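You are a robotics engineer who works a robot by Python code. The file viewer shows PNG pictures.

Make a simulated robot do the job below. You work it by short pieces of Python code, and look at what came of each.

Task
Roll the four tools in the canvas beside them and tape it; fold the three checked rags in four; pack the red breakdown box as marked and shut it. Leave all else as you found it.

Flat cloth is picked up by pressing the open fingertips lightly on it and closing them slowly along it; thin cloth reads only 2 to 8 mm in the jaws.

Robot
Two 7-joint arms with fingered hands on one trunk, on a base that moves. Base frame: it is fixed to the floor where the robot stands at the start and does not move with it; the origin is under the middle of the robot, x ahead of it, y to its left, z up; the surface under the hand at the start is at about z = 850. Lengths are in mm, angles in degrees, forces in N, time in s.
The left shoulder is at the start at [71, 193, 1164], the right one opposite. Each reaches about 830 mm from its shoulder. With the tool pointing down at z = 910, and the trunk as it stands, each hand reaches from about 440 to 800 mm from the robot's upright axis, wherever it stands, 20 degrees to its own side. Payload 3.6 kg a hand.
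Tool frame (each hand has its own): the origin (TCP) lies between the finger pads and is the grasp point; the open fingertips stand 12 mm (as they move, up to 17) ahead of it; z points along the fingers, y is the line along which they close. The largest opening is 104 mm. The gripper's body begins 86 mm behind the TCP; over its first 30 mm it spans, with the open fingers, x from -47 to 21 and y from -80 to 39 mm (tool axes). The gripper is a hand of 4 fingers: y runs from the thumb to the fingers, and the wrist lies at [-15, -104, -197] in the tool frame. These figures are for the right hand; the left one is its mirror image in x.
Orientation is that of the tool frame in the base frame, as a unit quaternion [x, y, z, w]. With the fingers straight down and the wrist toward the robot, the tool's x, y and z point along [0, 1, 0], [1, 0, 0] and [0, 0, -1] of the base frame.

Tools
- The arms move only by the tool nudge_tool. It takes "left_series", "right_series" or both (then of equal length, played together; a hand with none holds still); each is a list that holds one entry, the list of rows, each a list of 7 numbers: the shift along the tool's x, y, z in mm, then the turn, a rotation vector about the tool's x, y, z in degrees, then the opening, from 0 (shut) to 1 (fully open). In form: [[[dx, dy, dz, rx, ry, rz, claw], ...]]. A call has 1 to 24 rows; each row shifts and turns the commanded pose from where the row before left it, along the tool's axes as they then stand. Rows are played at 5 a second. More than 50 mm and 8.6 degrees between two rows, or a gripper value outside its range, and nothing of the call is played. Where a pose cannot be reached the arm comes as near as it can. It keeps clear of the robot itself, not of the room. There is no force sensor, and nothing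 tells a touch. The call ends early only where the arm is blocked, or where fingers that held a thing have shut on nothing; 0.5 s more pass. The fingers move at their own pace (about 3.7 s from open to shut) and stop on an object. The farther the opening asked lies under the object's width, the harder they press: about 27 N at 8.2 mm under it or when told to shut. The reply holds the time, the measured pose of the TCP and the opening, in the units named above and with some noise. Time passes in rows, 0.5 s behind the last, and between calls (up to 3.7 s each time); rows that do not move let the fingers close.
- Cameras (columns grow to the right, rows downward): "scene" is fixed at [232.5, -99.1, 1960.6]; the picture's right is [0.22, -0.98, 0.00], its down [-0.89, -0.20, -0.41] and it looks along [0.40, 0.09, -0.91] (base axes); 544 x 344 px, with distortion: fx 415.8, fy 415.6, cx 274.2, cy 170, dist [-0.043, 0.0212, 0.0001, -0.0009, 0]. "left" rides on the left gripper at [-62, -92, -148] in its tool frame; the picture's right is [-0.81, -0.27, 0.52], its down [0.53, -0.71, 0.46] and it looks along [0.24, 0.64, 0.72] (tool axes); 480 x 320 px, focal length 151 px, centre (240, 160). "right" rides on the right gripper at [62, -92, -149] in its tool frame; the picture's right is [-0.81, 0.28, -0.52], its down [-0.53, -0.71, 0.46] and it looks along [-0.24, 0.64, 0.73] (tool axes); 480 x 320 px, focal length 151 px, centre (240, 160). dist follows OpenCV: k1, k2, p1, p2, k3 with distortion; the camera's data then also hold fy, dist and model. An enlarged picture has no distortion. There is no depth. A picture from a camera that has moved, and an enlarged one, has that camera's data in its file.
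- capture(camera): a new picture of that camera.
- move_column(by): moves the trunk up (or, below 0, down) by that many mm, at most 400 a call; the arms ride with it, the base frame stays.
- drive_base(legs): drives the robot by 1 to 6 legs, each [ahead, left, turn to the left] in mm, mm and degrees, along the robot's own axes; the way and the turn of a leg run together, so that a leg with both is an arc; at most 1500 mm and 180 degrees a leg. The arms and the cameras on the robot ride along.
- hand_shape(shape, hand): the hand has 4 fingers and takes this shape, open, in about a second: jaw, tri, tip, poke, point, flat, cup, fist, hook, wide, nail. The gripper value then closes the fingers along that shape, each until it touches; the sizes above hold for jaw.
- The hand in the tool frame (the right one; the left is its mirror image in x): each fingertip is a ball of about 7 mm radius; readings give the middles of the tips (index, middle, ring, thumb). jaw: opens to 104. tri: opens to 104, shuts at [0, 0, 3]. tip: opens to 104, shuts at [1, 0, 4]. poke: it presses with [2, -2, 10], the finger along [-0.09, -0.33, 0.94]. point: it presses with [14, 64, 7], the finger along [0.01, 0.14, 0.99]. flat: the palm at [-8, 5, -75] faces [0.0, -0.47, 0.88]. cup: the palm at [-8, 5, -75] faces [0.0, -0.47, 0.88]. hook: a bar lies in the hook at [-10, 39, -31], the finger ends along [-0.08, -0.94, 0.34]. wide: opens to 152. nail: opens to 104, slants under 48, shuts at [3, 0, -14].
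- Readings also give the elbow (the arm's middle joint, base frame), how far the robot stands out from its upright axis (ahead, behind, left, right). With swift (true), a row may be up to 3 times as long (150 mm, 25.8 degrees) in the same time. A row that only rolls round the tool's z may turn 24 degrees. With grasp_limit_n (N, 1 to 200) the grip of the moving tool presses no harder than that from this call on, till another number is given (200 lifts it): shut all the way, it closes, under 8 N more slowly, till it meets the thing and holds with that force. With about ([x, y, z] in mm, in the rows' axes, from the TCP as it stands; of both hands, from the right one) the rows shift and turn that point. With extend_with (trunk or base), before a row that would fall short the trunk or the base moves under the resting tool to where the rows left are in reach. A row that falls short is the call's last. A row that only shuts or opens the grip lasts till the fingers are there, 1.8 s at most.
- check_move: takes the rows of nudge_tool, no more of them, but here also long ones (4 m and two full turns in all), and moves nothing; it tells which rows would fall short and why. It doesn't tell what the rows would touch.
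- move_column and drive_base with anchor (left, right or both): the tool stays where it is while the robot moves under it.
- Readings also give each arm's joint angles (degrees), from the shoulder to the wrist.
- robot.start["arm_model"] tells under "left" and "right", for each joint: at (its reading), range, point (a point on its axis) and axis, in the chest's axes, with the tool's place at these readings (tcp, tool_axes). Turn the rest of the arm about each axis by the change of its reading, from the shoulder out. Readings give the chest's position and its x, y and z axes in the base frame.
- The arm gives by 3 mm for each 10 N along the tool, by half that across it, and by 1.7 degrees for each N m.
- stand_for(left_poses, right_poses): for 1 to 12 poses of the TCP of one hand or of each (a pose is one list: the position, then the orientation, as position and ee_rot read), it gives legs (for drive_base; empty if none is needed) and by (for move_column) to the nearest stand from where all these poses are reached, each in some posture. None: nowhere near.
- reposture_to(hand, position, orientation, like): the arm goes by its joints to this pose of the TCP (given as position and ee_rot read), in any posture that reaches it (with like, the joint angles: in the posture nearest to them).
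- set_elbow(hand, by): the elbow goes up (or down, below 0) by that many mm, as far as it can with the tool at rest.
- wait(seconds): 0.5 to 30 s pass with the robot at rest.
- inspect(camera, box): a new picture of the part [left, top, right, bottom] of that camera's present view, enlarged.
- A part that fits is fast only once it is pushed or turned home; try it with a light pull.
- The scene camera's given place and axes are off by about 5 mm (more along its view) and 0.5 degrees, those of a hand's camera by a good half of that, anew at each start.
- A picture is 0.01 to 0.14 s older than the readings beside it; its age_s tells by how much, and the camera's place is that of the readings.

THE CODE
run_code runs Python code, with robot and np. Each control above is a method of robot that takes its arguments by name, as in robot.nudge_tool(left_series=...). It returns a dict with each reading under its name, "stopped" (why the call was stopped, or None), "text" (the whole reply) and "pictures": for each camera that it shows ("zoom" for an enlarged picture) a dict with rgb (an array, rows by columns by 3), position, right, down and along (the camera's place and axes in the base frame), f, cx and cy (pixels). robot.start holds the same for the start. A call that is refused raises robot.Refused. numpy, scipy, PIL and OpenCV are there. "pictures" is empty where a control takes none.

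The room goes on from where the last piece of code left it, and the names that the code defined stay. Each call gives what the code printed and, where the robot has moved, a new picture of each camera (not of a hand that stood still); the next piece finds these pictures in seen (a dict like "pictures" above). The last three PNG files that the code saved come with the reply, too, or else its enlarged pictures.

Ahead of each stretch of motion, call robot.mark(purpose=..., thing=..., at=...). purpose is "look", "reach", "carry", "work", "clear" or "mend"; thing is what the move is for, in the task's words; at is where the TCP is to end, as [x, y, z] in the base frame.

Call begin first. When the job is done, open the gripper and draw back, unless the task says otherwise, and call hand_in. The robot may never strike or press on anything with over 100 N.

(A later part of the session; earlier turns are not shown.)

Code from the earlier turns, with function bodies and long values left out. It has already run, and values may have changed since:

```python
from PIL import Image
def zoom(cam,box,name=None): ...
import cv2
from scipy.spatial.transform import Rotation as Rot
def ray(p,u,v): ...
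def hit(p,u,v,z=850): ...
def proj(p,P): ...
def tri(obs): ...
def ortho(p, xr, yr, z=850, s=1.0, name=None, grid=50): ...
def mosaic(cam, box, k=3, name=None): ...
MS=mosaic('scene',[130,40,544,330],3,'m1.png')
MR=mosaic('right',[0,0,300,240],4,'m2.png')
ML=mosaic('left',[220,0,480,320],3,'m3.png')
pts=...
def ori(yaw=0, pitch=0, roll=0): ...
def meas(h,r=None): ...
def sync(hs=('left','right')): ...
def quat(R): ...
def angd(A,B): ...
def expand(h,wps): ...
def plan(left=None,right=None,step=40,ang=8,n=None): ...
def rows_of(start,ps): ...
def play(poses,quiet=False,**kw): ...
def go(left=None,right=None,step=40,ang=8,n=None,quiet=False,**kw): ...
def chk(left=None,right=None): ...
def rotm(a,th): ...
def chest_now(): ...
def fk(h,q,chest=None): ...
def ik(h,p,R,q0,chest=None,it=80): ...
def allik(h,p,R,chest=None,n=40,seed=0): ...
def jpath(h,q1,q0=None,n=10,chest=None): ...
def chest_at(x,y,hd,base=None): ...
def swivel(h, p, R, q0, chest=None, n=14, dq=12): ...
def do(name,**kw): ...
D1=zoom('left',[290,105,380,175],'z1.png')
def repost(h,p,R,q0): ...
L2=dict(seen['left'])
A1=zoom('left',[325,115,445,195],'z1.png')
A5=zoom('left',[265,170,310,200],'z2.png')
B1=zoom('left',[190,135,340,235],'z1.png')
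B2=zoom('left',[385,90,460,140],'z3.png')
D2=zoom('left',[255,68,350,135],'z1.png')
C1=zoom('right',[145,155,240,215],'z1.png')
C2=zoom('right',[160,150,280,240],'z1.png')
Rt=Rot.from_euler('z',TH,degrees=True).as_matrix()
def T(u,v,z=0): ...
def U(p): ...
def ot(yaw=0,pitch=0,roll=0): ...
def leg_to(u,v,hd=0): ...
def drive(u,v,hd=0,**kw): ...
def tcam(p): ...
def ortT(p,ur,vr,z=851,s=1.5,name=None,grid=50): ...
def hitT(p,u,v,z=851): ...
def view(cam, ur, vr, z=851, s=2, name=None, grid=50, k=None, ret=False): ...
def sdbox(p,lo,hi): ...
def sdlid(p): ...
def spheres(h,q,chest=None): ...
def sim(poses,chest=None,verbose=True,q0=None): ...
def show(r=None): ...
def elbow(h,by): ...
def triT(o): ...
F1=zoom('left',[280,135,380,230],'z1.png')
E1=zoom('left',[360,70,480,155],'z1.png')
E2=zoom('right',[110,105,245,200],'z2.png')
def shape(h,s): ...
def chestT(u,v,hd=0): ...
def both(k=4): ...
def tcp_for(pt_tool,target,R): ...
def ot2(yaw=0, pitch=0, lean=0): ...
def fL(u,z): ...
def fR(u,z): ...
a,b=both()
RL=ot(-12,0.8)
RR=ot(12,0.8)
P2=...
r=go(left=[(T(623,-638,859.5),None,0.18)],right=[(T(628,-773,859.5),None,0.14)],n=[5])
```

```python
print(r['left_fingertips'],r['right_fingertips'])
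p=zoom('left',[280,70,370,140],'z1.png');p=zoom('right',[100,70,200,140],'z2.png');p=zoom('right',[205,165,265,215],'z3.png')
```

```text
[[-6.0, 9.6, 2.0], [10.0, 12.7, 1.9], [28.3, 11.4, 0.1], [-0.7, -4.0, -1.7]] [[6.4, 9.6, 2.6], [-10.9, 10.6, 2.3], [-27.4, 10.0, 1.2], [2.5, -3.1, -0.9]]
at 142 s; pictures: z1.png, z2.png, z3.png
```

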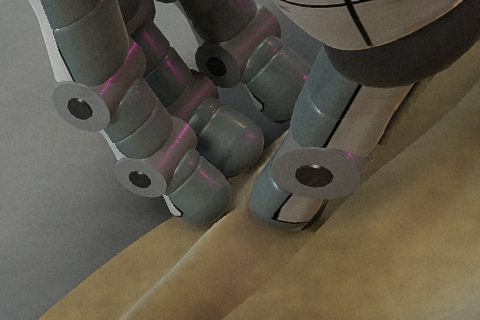

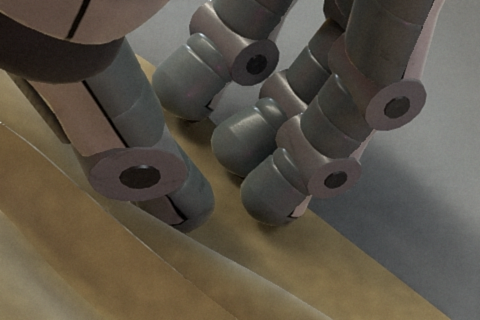

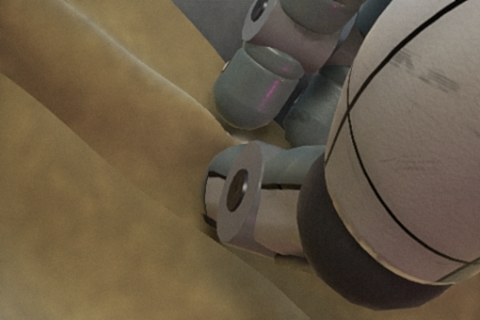

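```python
r=go(left=[(T(623,-638,859.5),None,0.0),(None,)],right=[(T(628,-773,859.5),None,0.0),(None,)],n=[3,2],grasp_limit_n=15)
print(r['left_fingertips'],r['right_fingertips'])
r=go(left=[(T(620,-638,882),)],right=[(T(624,-773,882),)],step=8)
p=zoom('left',[190,70,400,230],'z1.png');p=zoom('right',[80,70,290,230],'z2.png')
```

```text
left uv [ 623.  -637.9  861.2] err [0.  0.1 1.7] 0.2 w 4.2 q [108  26 -92  70  58 -50  44] elb [ 301.3 -421.8 1110. ]
right uv [ 627.8 -773.2  862.2] err [-0.2 -0.2  2.7] 0.2 w 4.6 q [111  20 -98  66  59 -48  49] elb [ 314.4 -997.2 1121. ]
t 143.6 base [ -60.5 -725.9] 0.2 chest [  -4.  -727.1 1175.4] stopped None
[[-6.1, 6.5, 3.3], [11.4, 5.0, 2.3], [28.3, 5.9, 0.0], [0.1, -0.5, -0.1]] [[5.4, 8.8, 2.9], [-10.5, 7.4, 2.8], [-27.7, 5.0, -0.4], [0.9, -3.8, 1.2]]
left uv [ 619.5 -637.5  881.8] err [-0.5  0.5 -0.2] 0.2 w 0.0 q [109  28 -91  74  58 -53  44] elb [ 300.4 -414.6 1119. ]
right uv [ 623.5 -773.3  882.1] err [-0.5 -0.3  0.1] 0.1 w 4.2 q [112  21 -97  70  60 -51  49] elb [  314.2 -1005.3  1131. ]
t 144.9 base [ -60.6 -725.9] 0.2 chest [  -3.4 -727.2 1175.3] stopped None
at 145 s; pictures: scene, right, left, z1.png, z2.png
```

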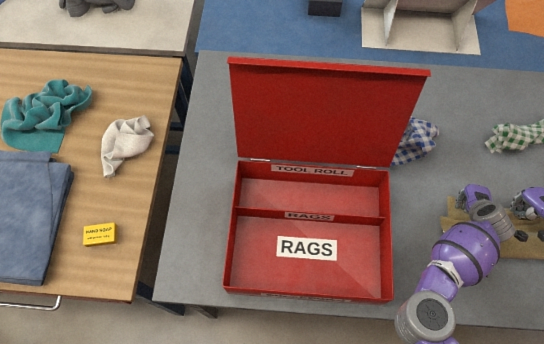

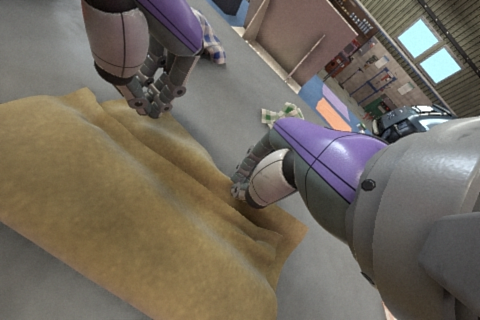

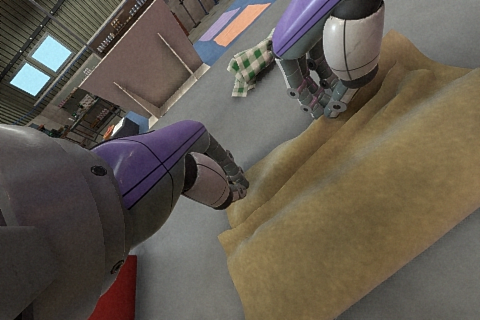

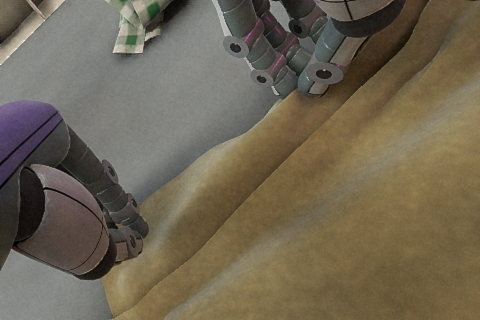

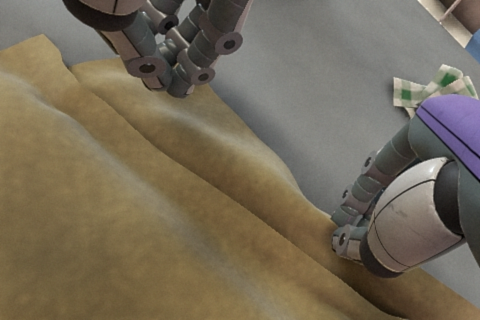

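```python
robot.mark(purpose='work',thing='canvas, far edge',at=T(590,-773,922).tolist())
r=go(left=[(T(622,-632,915),None,0.2),(T(625,-630,925),None,0.45)],right=[(T(610,-773,903),ot(12,6)),(T(592,-773,920),ot(12,14))],n=[4,5])
a=mosaic('left',[190,50,420,260],4,'z1.png');b=mosaic('right',[40,50,320,260],4,'z2.png');p=zoom('scene',[430,170,544,280],'z3.png')
```

```text
left uv [ 624.9 -629.7  925.1] err [-0.1  0.3  0.1] 0.2 w 44.1 q [113  29 -90  74  63 -56  41] elb [ 300.1 -409.5 1142. ]
right uv [ 592.2 -773.2  919.8] err [ 0.2 -0.2 -0.2] 0.2 w 4.2 q [113  32 -97  94  37 -54  71] elb [  294.1 -1057.9  1138. ]
t 147.3 base [ -60.6 -725.9] 0.2 chest [  -3.4 -727.1 1175.9] stopped None
at 151 s; pictures: scene, right, left, z1.png, z2.png, z3.png
```

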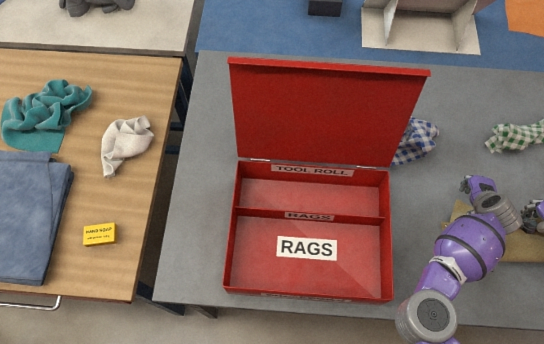

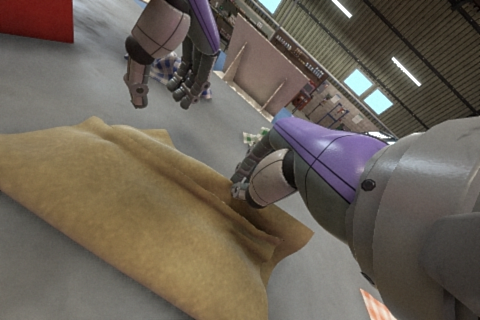

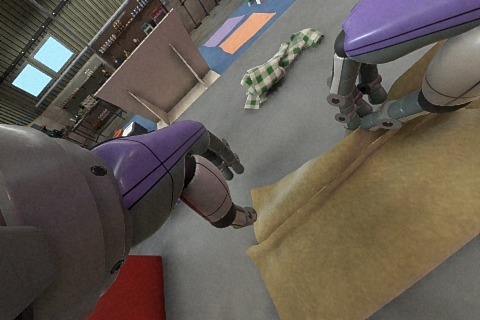

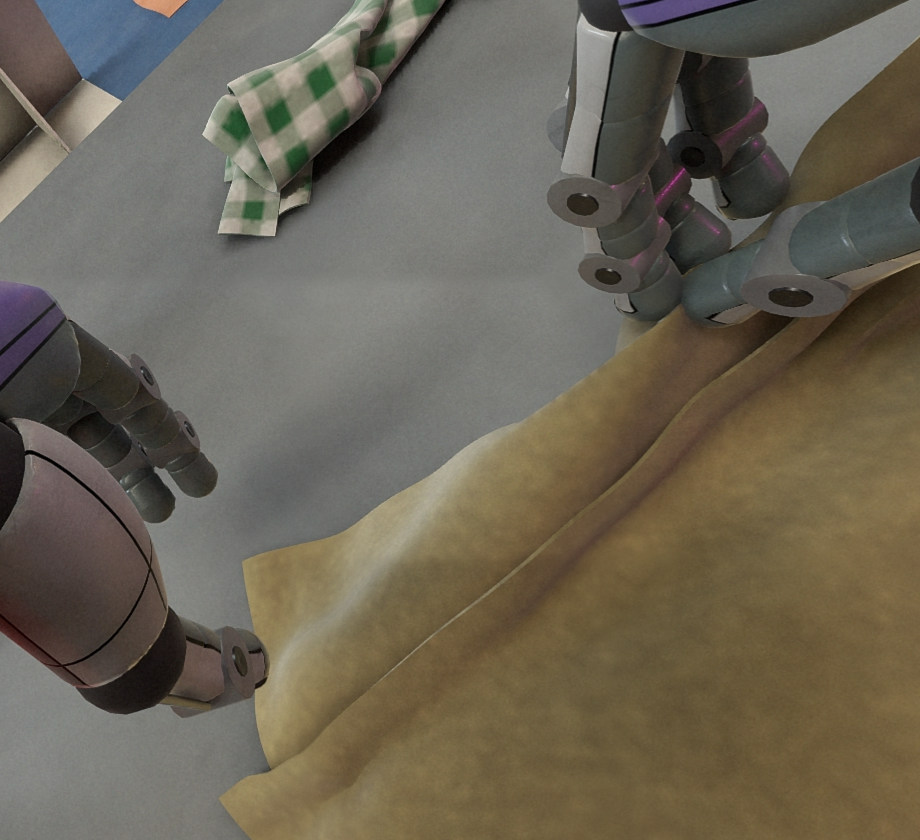

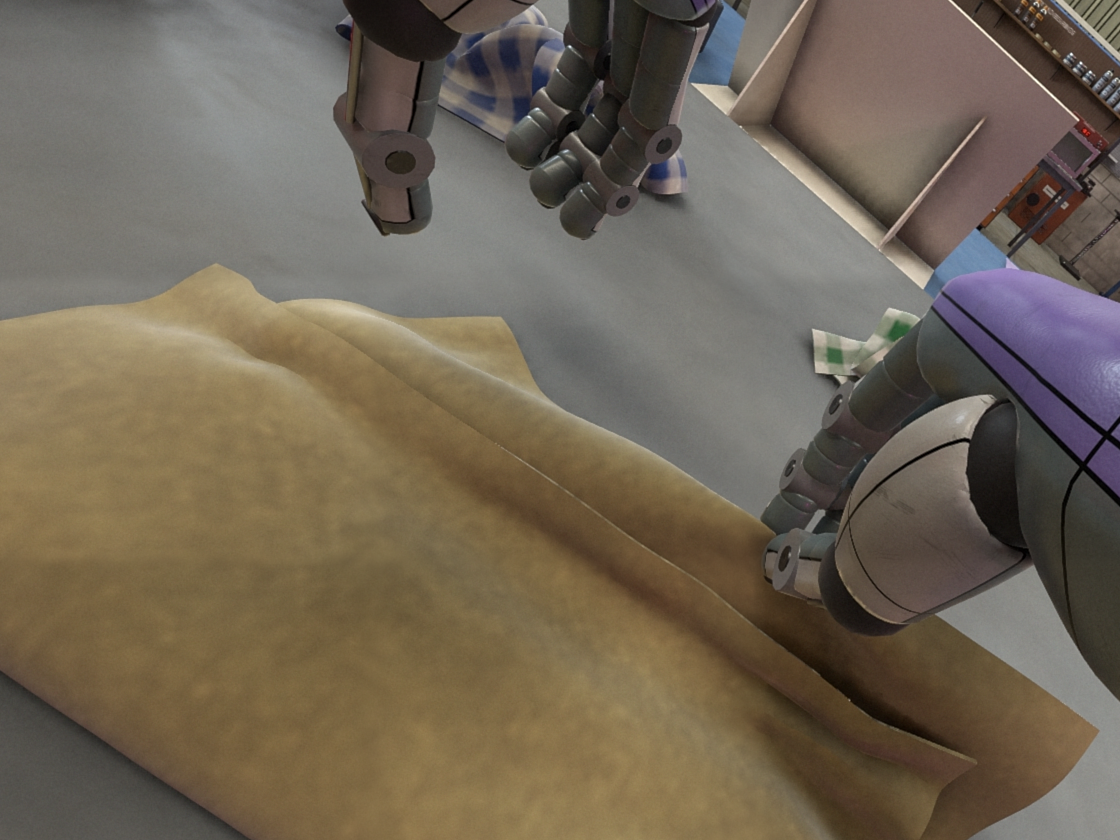

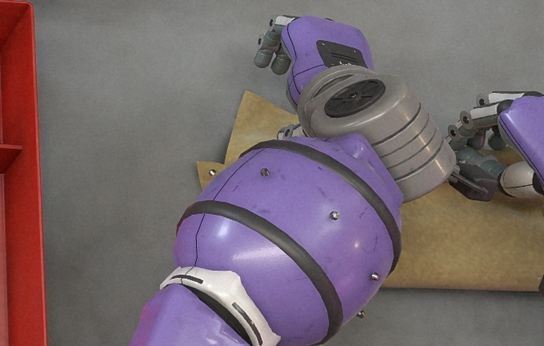

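```python
from scipy.optimize import least_squares
camof={}
for c,l in {'scene':[MS],'left':[ML,A1,A5,B1,B2,D1,D2,F1,E1,L2],'right':[MR,C1,C2,E2]}.items():
    for p in l: camof[id(p)]=c
OB={k:list(v) for k,v in pts.items() if k not in('hexA','hexB','lidTL','lidTR')}
OB['sp1a']+=[(A1,64,232),(B2,197,205),(C1,392,219)]
OB['sp1b']+=[(A1,386,101),(C1,94,108),(C2,82.5,68)]
OB['sp2a']+=[(F1,132,54)]
OB['sp2b']=[(MR,902,851),(F1,321,266)]
OB['h1']=[(B1,411,70),(A5,321,117)];OB['h2']=[(B1,432,94),(A5,339,161)]
OB['e1']=[(E1,129,220),(E2,177,92)];OB['e2']=[(E1,157,255),(E2,208,226)]
OB['tc']=[(MS,64,783),(L2,462,152),(C1,74,12)]
for nm,(a_,b_) in {'tipL':((240,181),(433,181)),'tipR':((323,98),(526,136)),'footL':((455,435),(529,413)),'footR':((538,354),(621,373))}.items():
    OB[nm]=[(D2,(a_[0]+.5)/3-.5,(a_[1]+.5)/3-.5),(D1,(b_[0]+.5)/3-.5,(b_[1]+.5)/3-.5)]
camof[id(a)]='left';camof[id(b)]='right'
OB['c1']=[(a,243,560),(b,502,317)];OB['c2']=[(a,220,798),(b,216,263)];OB['g1']=[(a,218,234),(b,812,329)];OB['g2']=[(a,275,236),(b,815,374)]
def corr(p,x):
    C=np.array([p['right'],p['down'],p['along']],float).T
    C2_=C@Rot.from_rotvec(np.radians(x[3:])).as_matrix();q=dict(p)
    q['position']=np.array(p['position'],float)+C@x[:3];q['right'],q['down'],q['along']=C2_.T;return q
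names=list(OB);X0=np.array([tri(OB[k])[0] for k in names]);CI={'scene':0,'left':1,'right':2}
def res(x):
    cs=x[:18].reshape(3,6);X=x[18:].reshape(-1,3);o=[]
    for k,P in zip(names,X):
        for p,u,v in OB[k]:
            q=corr(p,cs[CI[camof[id(p)]]]);d=np.linalg.norm(P-q['position'])
            sg=np.hypot(1.3,0.6*p['f']/d)
            o+=list((proj(q,P)-[u,v])/sg)
    o+=list((cs/np.array([[5,5,8,.5,.5,.5],[3,3,4,.3,.3,.3],[3,3,4,.3,.3,.3]])).ravel())
    o.append((X[names.index('tc')][2]-849.5)/1)
    return np.array(o)
sol=least_squares(res,np.r_[np.zeros(18),X0.ravel()],loss='soft_l1')
CC={k:sol.x[:18].reshape(3,6)[i] for k,i in CI.items()}
with np.printoptions(precision=2): print(CC, np.sqrt(np.mean(res(np.r_[np.zeros(18),X0.ravel()])**2)),np.sqrt(np.mean(sol.fun**2)))
XB=dict(zip(names,sol.x[18:].reshape(-1,3)))
for k in names: print(k,U(XB[k]))
```

```text
{'scene': array([ 0.49, -0.89,  6.64, -0.05,  0.1 ,  0.18]), 'left': array([ 0.86,  0.41,  0.46,  0.15, -0.18, -0.33]), 'right': array([-0.1 ,  1.62,  1.19, -0.1 , -0.01, -0.03])} 1.1630910392013898 0.29845728051765025
rimBL [686.7  -5.8 964.4]
rimBR [ 685.1 -402.3  962.6]
rimFL [360.7  -3.5 968.3]
rimFR [ 356.3 -397.8  970.2]
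divL [570.3  -8.  927.1]
divR [ 568.5 -397.2  925. ]
labTL [ 519.9 -122.2  854.1]
labTR [ 518.1 -281.5  857.1]
labBR [ 465.1 -281.2  854.3]
labBL [ 465.9 -121.9  854.1]
sp1a [512.2 126.  860.6]
sp1b [355.2 138.4 861.1]
sp2a [ 626.5 -485.4  856.4]
sdtip [ 689.9 -655.   859.9]
canvTL [ 662.4 -583.3  849.6]
hingeL [693.8 -38.1 963.5]
hingeR [ 689.9 -367.5  966.4]
sp2b [ 432.  -496.1  858. ]
h1 [613.1  97.  875.3]
h2 [614.8 109.1 874.6]
e1 [ 529.  -631.5  913.9]
e2 [ 528.4 -655.1  861.4]
tc [329.8 188.5 849.8]
tipL [899.7 -76.1 976.2]
tipR [892.3 -98.8 976. ]
footL [858.9 -61.7 922.3]
footR [851.  -84.  922.5]
c1 [ 661.3 -624.4  853.5]
c2 [ 590.  -570.4  857.4]
g1 [ 847.  -726.2  859.8]
g2 [ 818.6 -748.   849.8]
at 151 s; pictures: none, as the robot has not moved
```

```python
def zoom(cam,box,name=None):
    r=robot.inspect(camera=cam,box=[int(x) for x in box]);p=corr(r['pictures']['zoom'],CC[cam])
    if name: Image.fromarray(p['rgb']).save(name)
    return p
def cap(cam): return corr(robot.capture(camera=cam)['pictures'][cam],CC[cam])
from scipy import ndimage as ndi
def sweep(ps,ur,vr,zs,s=1.5,win=4.0):
    sc=[]
    G=[]
    for p in ps:
        q=tcam(p);g=p['rgb'].astype(np.float32);g=np.log(g+12)
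        g=cv2.GaussianBlur(g,(0,0),0.9)-cv2.GaussianBlur(g,(0,0),7)
        q['rgb']=g;q['m']=np.ones(g.shape[:2],np.float32);G.append(q)
    xs=np.arange(ur[1],ur[0],-1/s); ys=np.arange(vr[1],vr[0],-1/s);Y,X=np.meshgrid(ys,xs)
    bl=lambda x:cv2.GaussianBlur(x,(0,0),win*s)
    for z in zs:
        I=[];M=[]
        for q in G:
            uv=np.nan_to_num(proj(q,np.stack([X,Y,np.full_like(X,z)],-1)),nan=-100).astype(np.float32)
            i=cv2.remap(q['rgb'],uv[...,0],uv[...,1],cv2.INTER_LINEAR).mean(-1)
            i=i/np.sqrt(cv2.GaussianBlur(i*i,(0,0),2*s)+1e-5)
            I.append(i);M.append(cv2.remap(q['m'],uv[...,0],uv[...,1],cv2.INTER_NEAREST))
        best=None
        for i in range(len(I)):
            for j in range(i):
                n=bl(I[i]*I[j])/np.sqrt(bl(I[i]**2)*bl(I[j]**2)+1e-6)*M[i]*M[j]
                best=n if best is None else np.maximum(best,n)
        sc.append(best)
    sc=np.array(sc);k=sc.argmax(0);return np.array(zs)[k],sc.max(0),X,Y
def hmap(ps,ur,vr,zs=np.arange(848,935,1.5),s=1.5,win=4.0,name='h.png',thr=0.35,up=2,grid=20):
    Z,S,X,Y=sweep(ps,ur,vr,zs,s,win)
    col=cv2.applyColorMap(np.uint8(np.clip((Z-zs[0])/(zs[-1]-zs[0]),0,1)*255),cv2.COLORMAP_TURBO)[...,::-1].copy();col[S<thr]=40
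    col=cv2.resize(col,None,fx=up,fy=up,interpolation=cv2.INTER_NEAREST);k=s*up
    for x in range(int(np.ceil(ur[0]/grid))*grid,int(ur[1])+1,grid):
        cv2.putText(col,str(x),(2,int((ur[1]-x)*k)+4),0,0.4,(255,255,255),1)
        for y in range(int(np.ceil(vr[0]/grid))*grid,int(vr[1])+1,grid):
            i,j=min(int((ur[1]-x)*s),Z.shape[0]-1),min(int((vr[1]-y)*s),Z.shape[1]-1)
            if S[i,j]>thr and j>12: cv2.putText(col,'%d'%(Z[i,j]-850),(int(j*up)-6,int(i*up)+4),0,0.38,(0,0,0),1)
    for y in range(int(np.ceil(vr[0]/grid))*grid,int(vr[1])+1,grid*2): cv2.putText(col,str(y),(int((vr[1]-y)*k)-14,12),0,0.4,(255,255,255),1)
    if name: Image.fromarray(col).save(name)
    return Z,S,X,Y
a=mosaic('left',[200,40,480,320],4);b=mosaic('right',[0,60,330,320],4)
H=hmap([a,b],(470,690),(-900,-550))
```

```text
at 151 s; pictures: h.png
```

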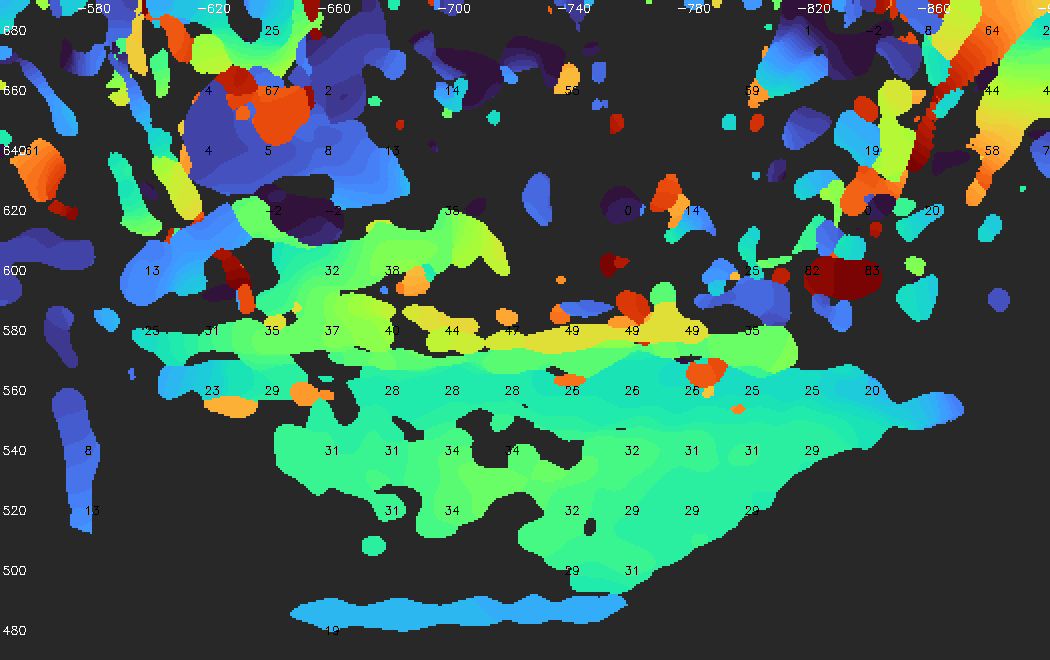

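```python
r=go(right=[(T(578,-773,932),ot(12,18)),(T(562,-773,948),ot(12,22))],left=[(T(615,-625,935),),(T(605,-620,945),)],step=7)
a=mosaic('left',[190,40,480,320],4,'z1.png');b=mosaic('right',[0,60,330,320],4,'z2.png')
H=hmap([a,b],(440,680),(-900,-550),zs=np.arange(848,950,1.5))
```

```text
left uv [ 604.6 -619.5  944.7] err [-0.4  0.5 -0.3] 0.2 w 46.2 q [115  33 -90  82  62 -59  44] elb [ 289.4 -386.6 1151. ]
right uv [ 562.4 -773.2  947.6] err [ 0.4 -0.2 -0.4] 0.2 w 3.4 q [112  37 -96 107  24 -60  80] elb [  280.  -1084.1  1136. ]
t 152.4 base [ -60.5 -725.9] 0.2 chest [  -3.3 -727.1 1175.9] stopped None
at 154 s; pictures: scene, right, left, z1.png, z2.png, h.png
```

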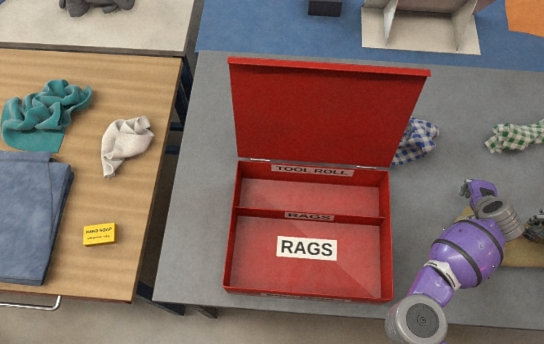

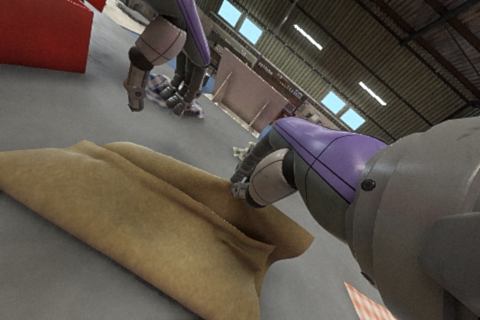

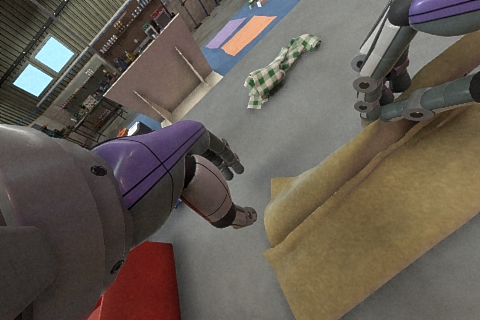

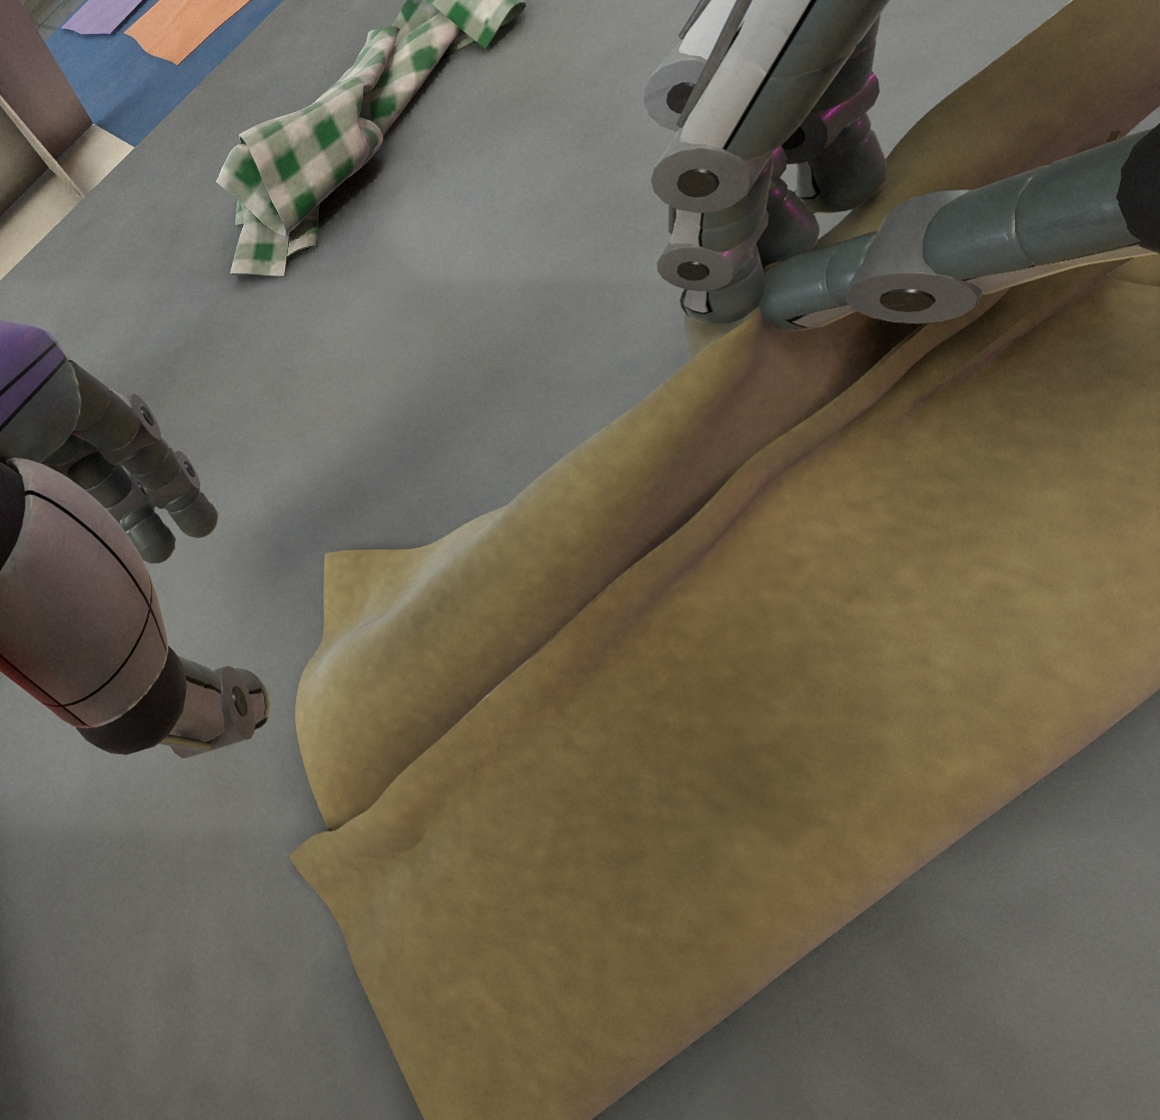

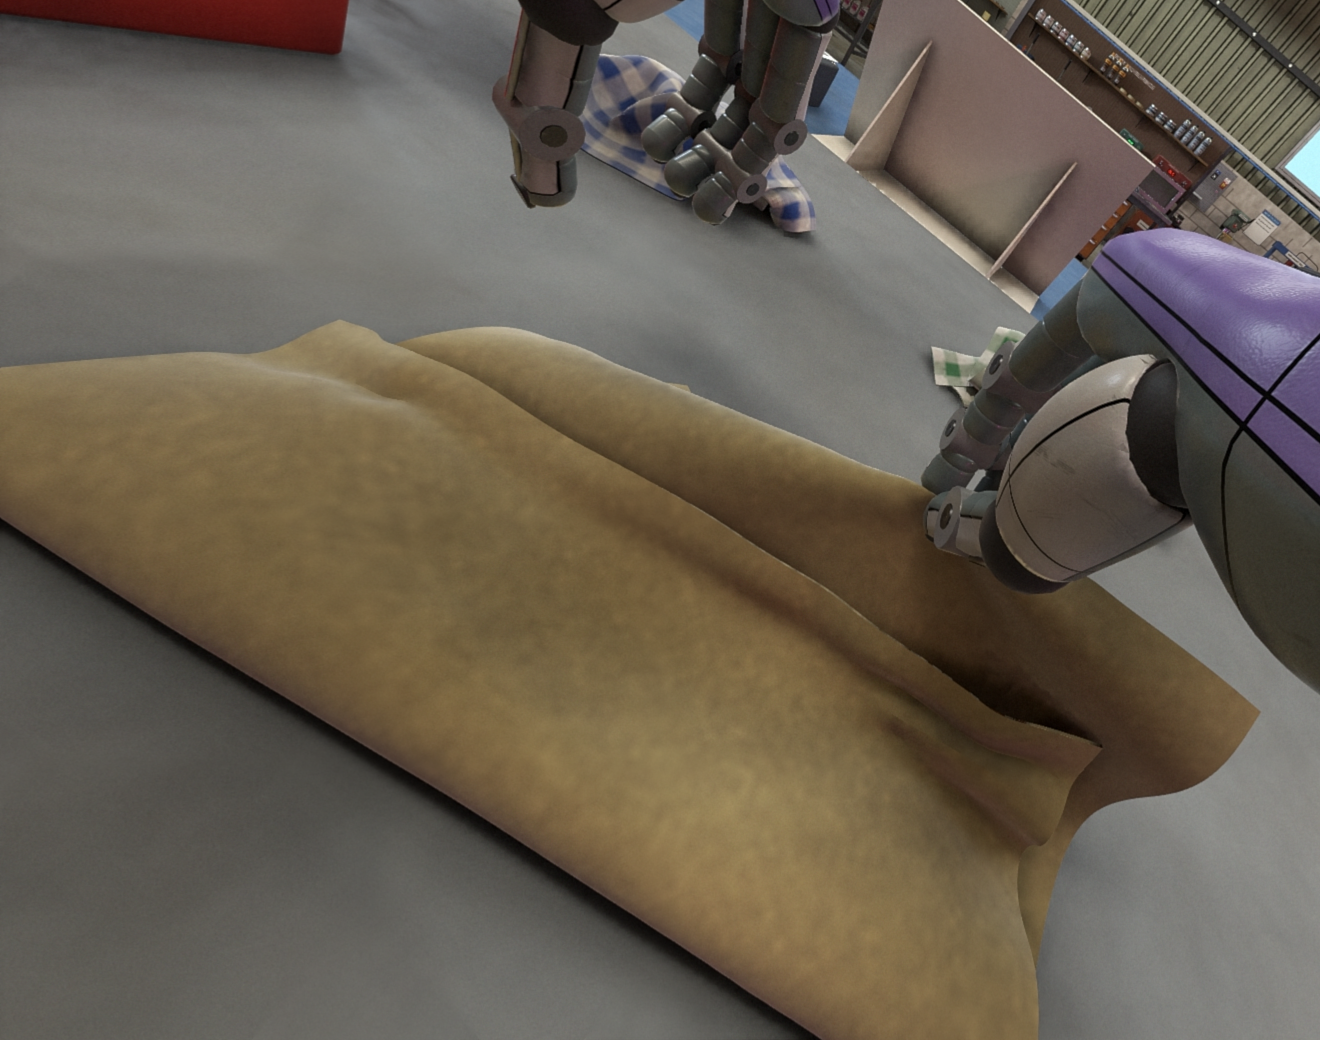

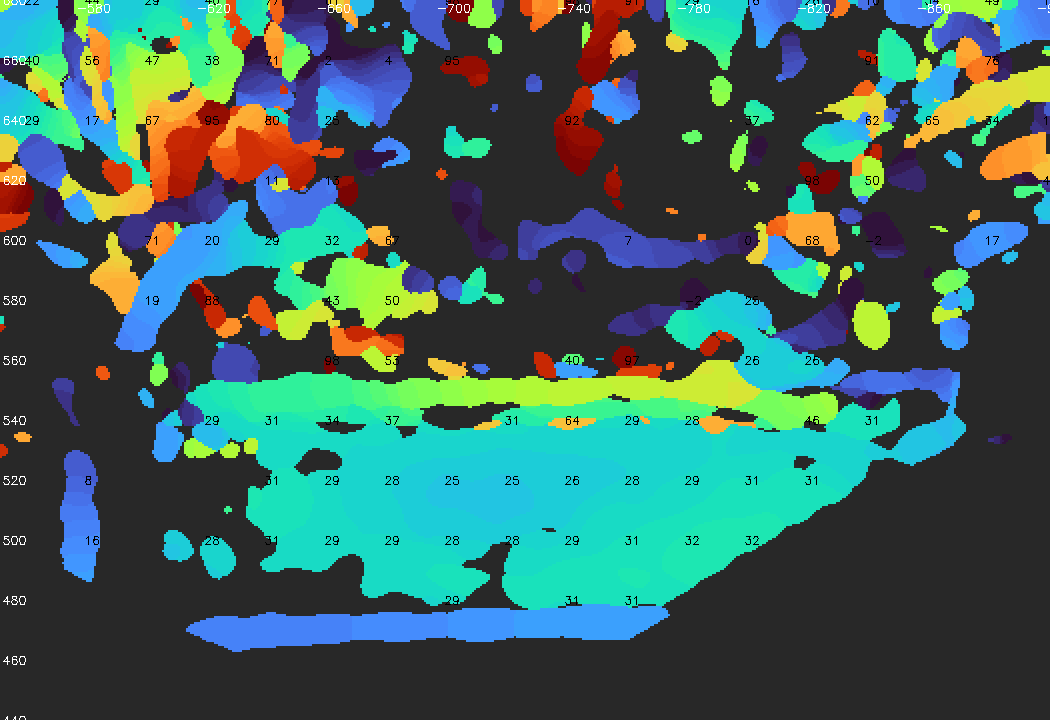

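```python
r=go(right=[(T(540,-773,969),ot(12,25))],left=[(T(585,-615,955),)],step=7)
a=mosaic('left',[190,40,480,320],4,'z1.png');b=mosaic('right',[0,60,330,320],4,'z2.png')
H=hmap([a,b],(420,660),(-900,-550),zs=np.arange(848,960,1.5))
```

```text
left uv [ 585.  -615.3  954.6] err [-0.  -0.3 -0.4] 0.2 w 46.2 q [116  37 -90  88  62 -60  47] elb [ 281.6 -371.3 1159. ]
right uv [ 540.2 -773.4  969.2] err [ 0.2 -0.4  0.2] 0.0 w 3.4 q [112  40 -95 115  20 -64  83] elb [  272.2 -1096.   1138. ]
t 155.3 base [ -60.5 -725.9] 0.2 chest [  -3.4 -727.1 1176.3] stopped None
at 156 s; pictures: scene, right, left, z1.png, z2.png, h.png
```

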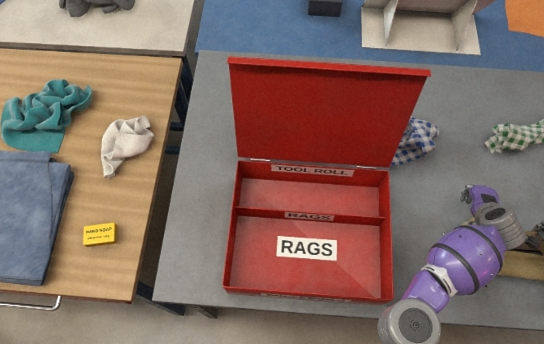

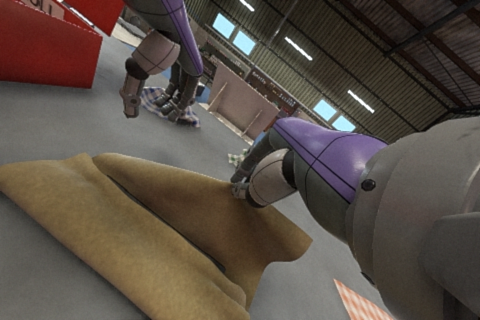

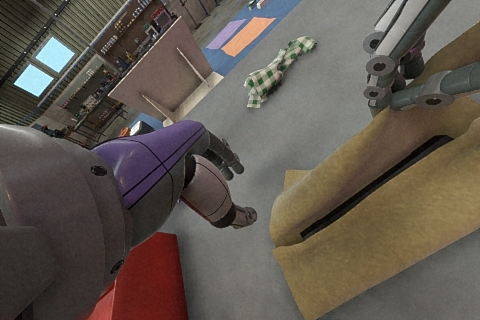

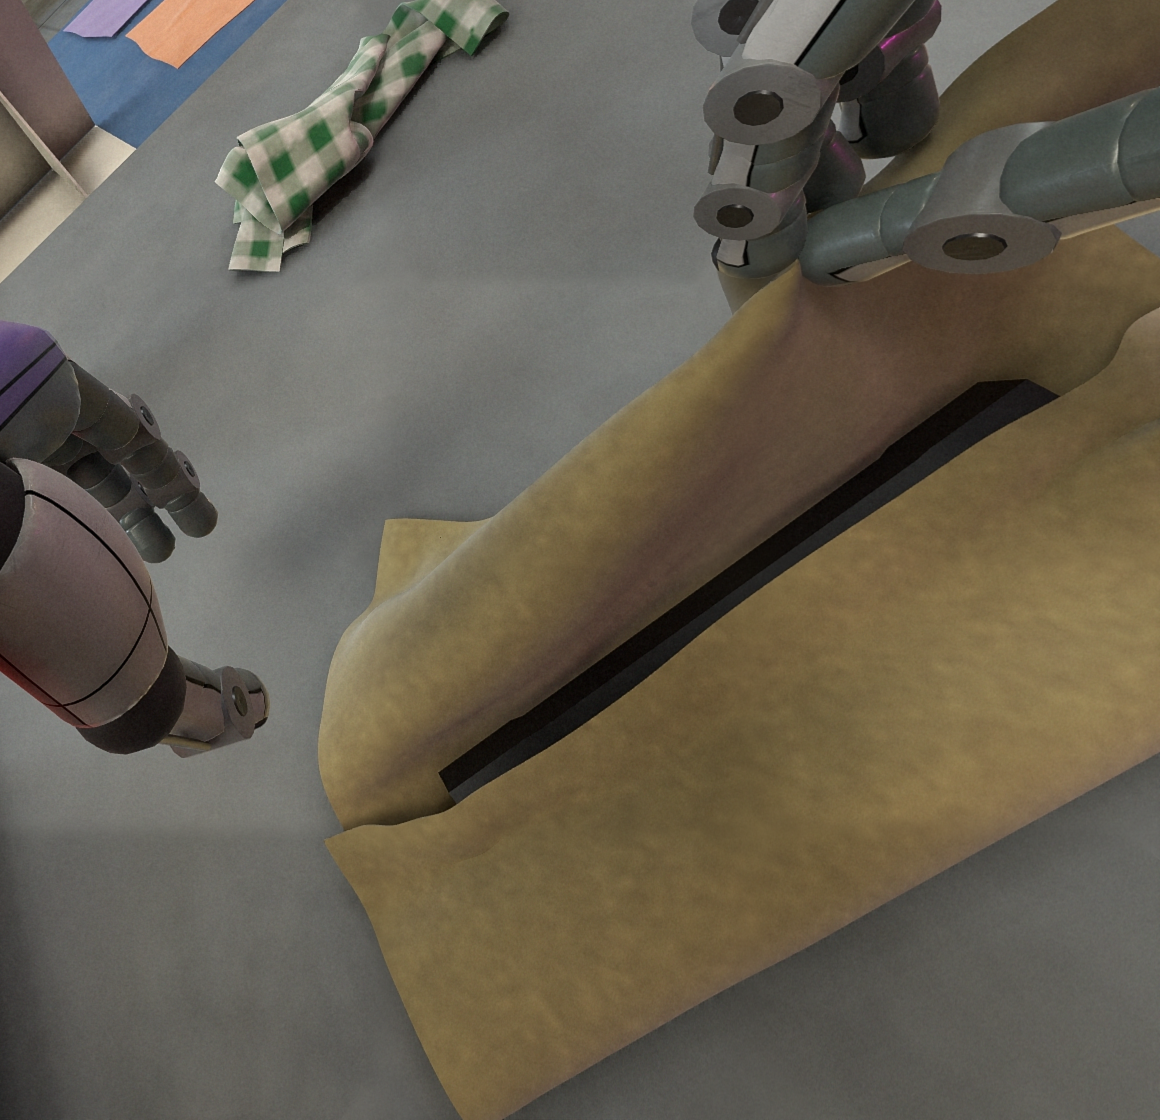

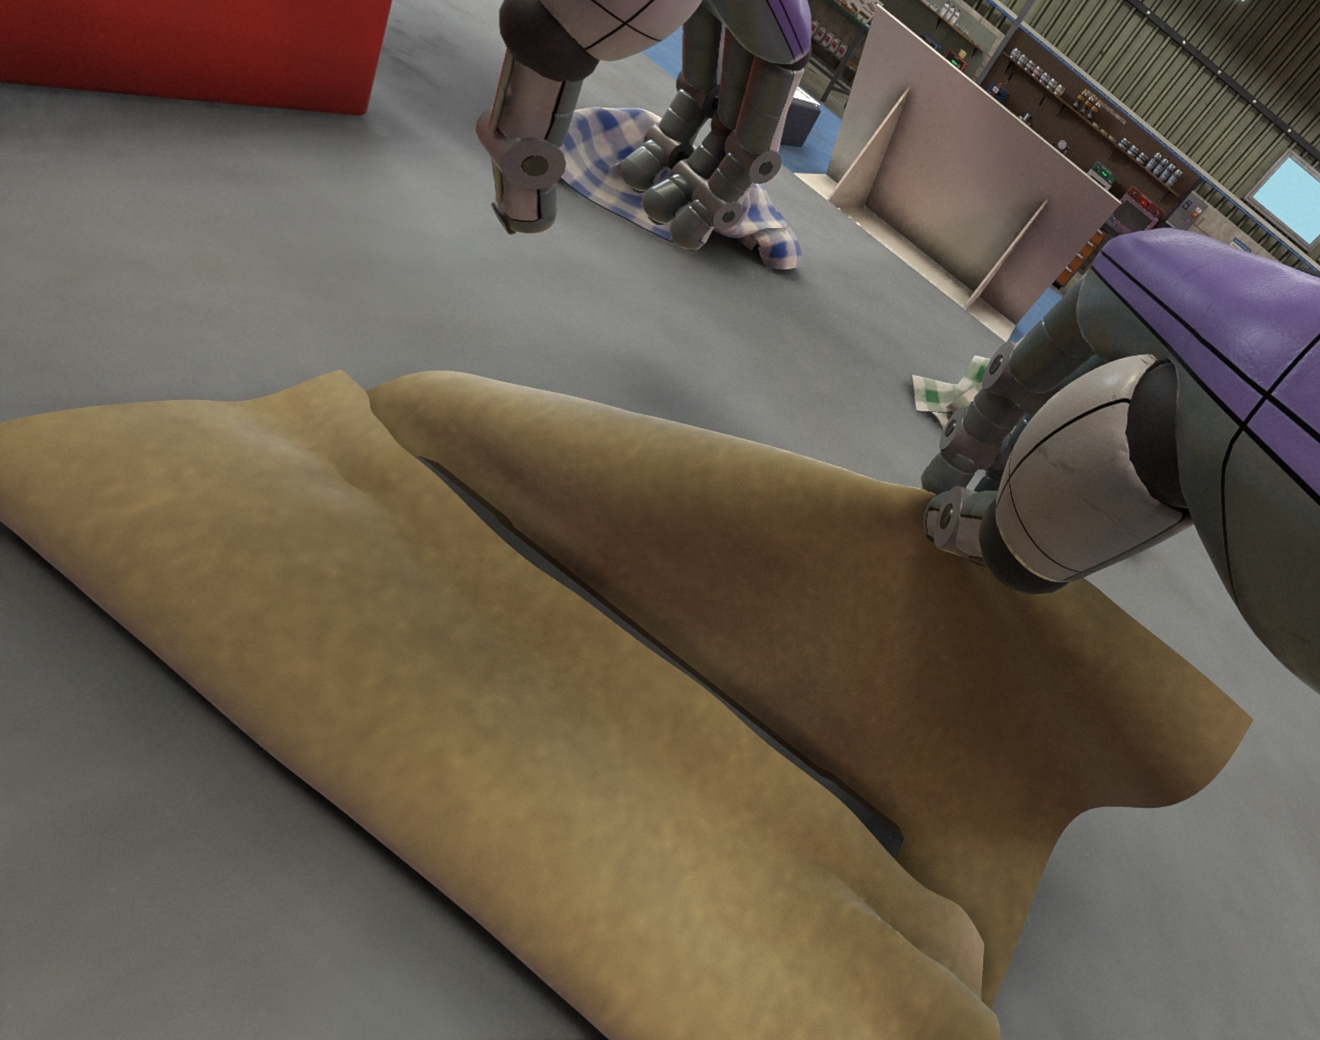

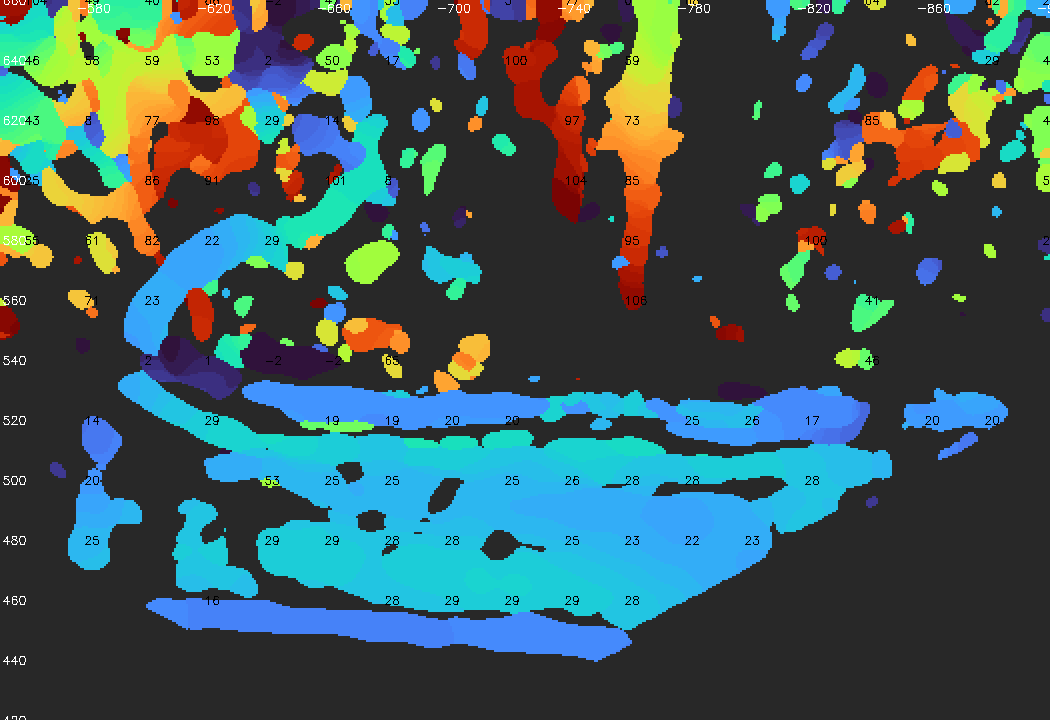

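```python
for px in ((385,519),(495,519),(372,600),(345,632),(322,720)): print(px,hitT(a,*px,853),hitT(a,*px,865))
p=zoom('scene',[430,170,544,280],'z3.png')
```

```text
(385, 519) [ 623.4 -679.   853. ] [ 616.4 -677.9  865. ]
(495, 519) [ 590.3 -710.4  853. ] [ 585.  -707.8  865. ]
(372, 600) [ 597.7 -650.4  853. ] [ 592.  -650.7  865. ]
(345, 632) [ 594.5 -632.6  853. ] [ 588.9 -633.8  865. ]
(322, 720) [ 572.  -602.8  853. ] [ 567.6 -605.4  865. ]
at 156 s; pictures: z3.png
```

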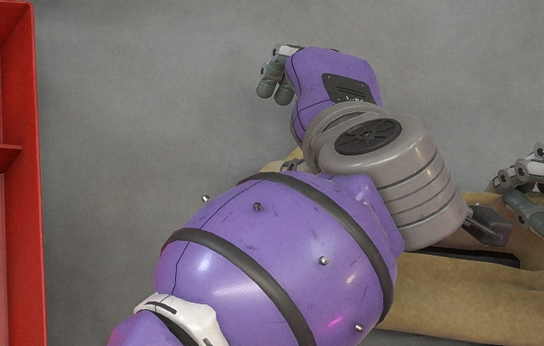

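```python
robot.mark(purpose='reach',thing='canvas, far left corner',at=T(599,-676,860).tolist())
RL=ot2(-78,0.3,8)
print(RL[:,2]@Rt)
P2=plan(left=[(T(600,-635,945),ot2(-50,0,4),0.38),(T(603,-672,895),RL,0.35)],step=20)
_=sim(P2)
chk(left=[(T(600,-635,945),ot2(-50,0,4)),(T(603,-672,895),RL),(T(600,-676,859),)])
```

```text
[ 0.1  0.  -1. ]
left rows 9 fail None {'box': (96, 'forearm', 8), 'lid': (177, 'wrist', 8), 'table': (78, 'palm', 8)} q [106.4  21.8 -80.5  54.2 103.5 -57.9 -56.9] elb [ 308.9 -445.  1109.9]
arm-arm 80 8
every row is in reach
left fingertips at the last pose, as now bent (base frame): [[700.0, -609.0, 854.0], [716.0, -604.0, 856.0], [731.0, -598.0, 862.0], [684.0, -549.0, 856.0]]
at 156 s; pictures: scene
```

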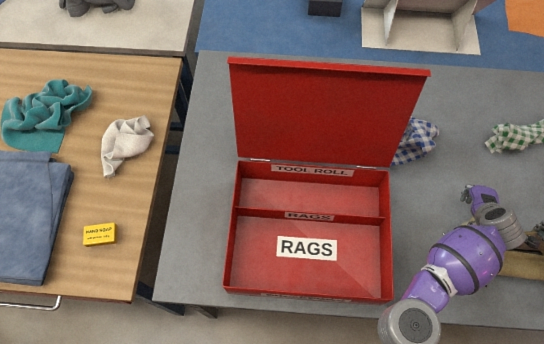

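```python
RL=ot2(-78,1.2,8)
r=go(left=[(T(600,-635,945),ot2(-50,0,4),0.38),(T(603,-672,895),RL,0.35)],step=20)
a=mosaic('left',[170,100,400,280],5,'z1.png')
ortT(a,(520,660),(-760,-580),z=855,s=5,name='o1.png',grid=20)
```

```text
left uv [ 602.2 -672.5  894.6] err [-0.8 -0.5 -0.4] 0.3 w 36.5 q [105  22 -78  55 102 -58 -57] elb [ 306.4 -441.8 1104. ]
right uv [ 540.2 -773.4  969.1] err [ 0.2 -0.4  0.1] 0.0 w 3.6 q [113  40 -95 115  21 -64  83] elb [  272.2 -1096.   1138. ]
t 158.6 base [ -60.5 -725.9] 0.2 chest [  -3.3 -727.2 1175.6] stopped None
at 159 s; pictures: scene, left, z1.png, o1.png
```

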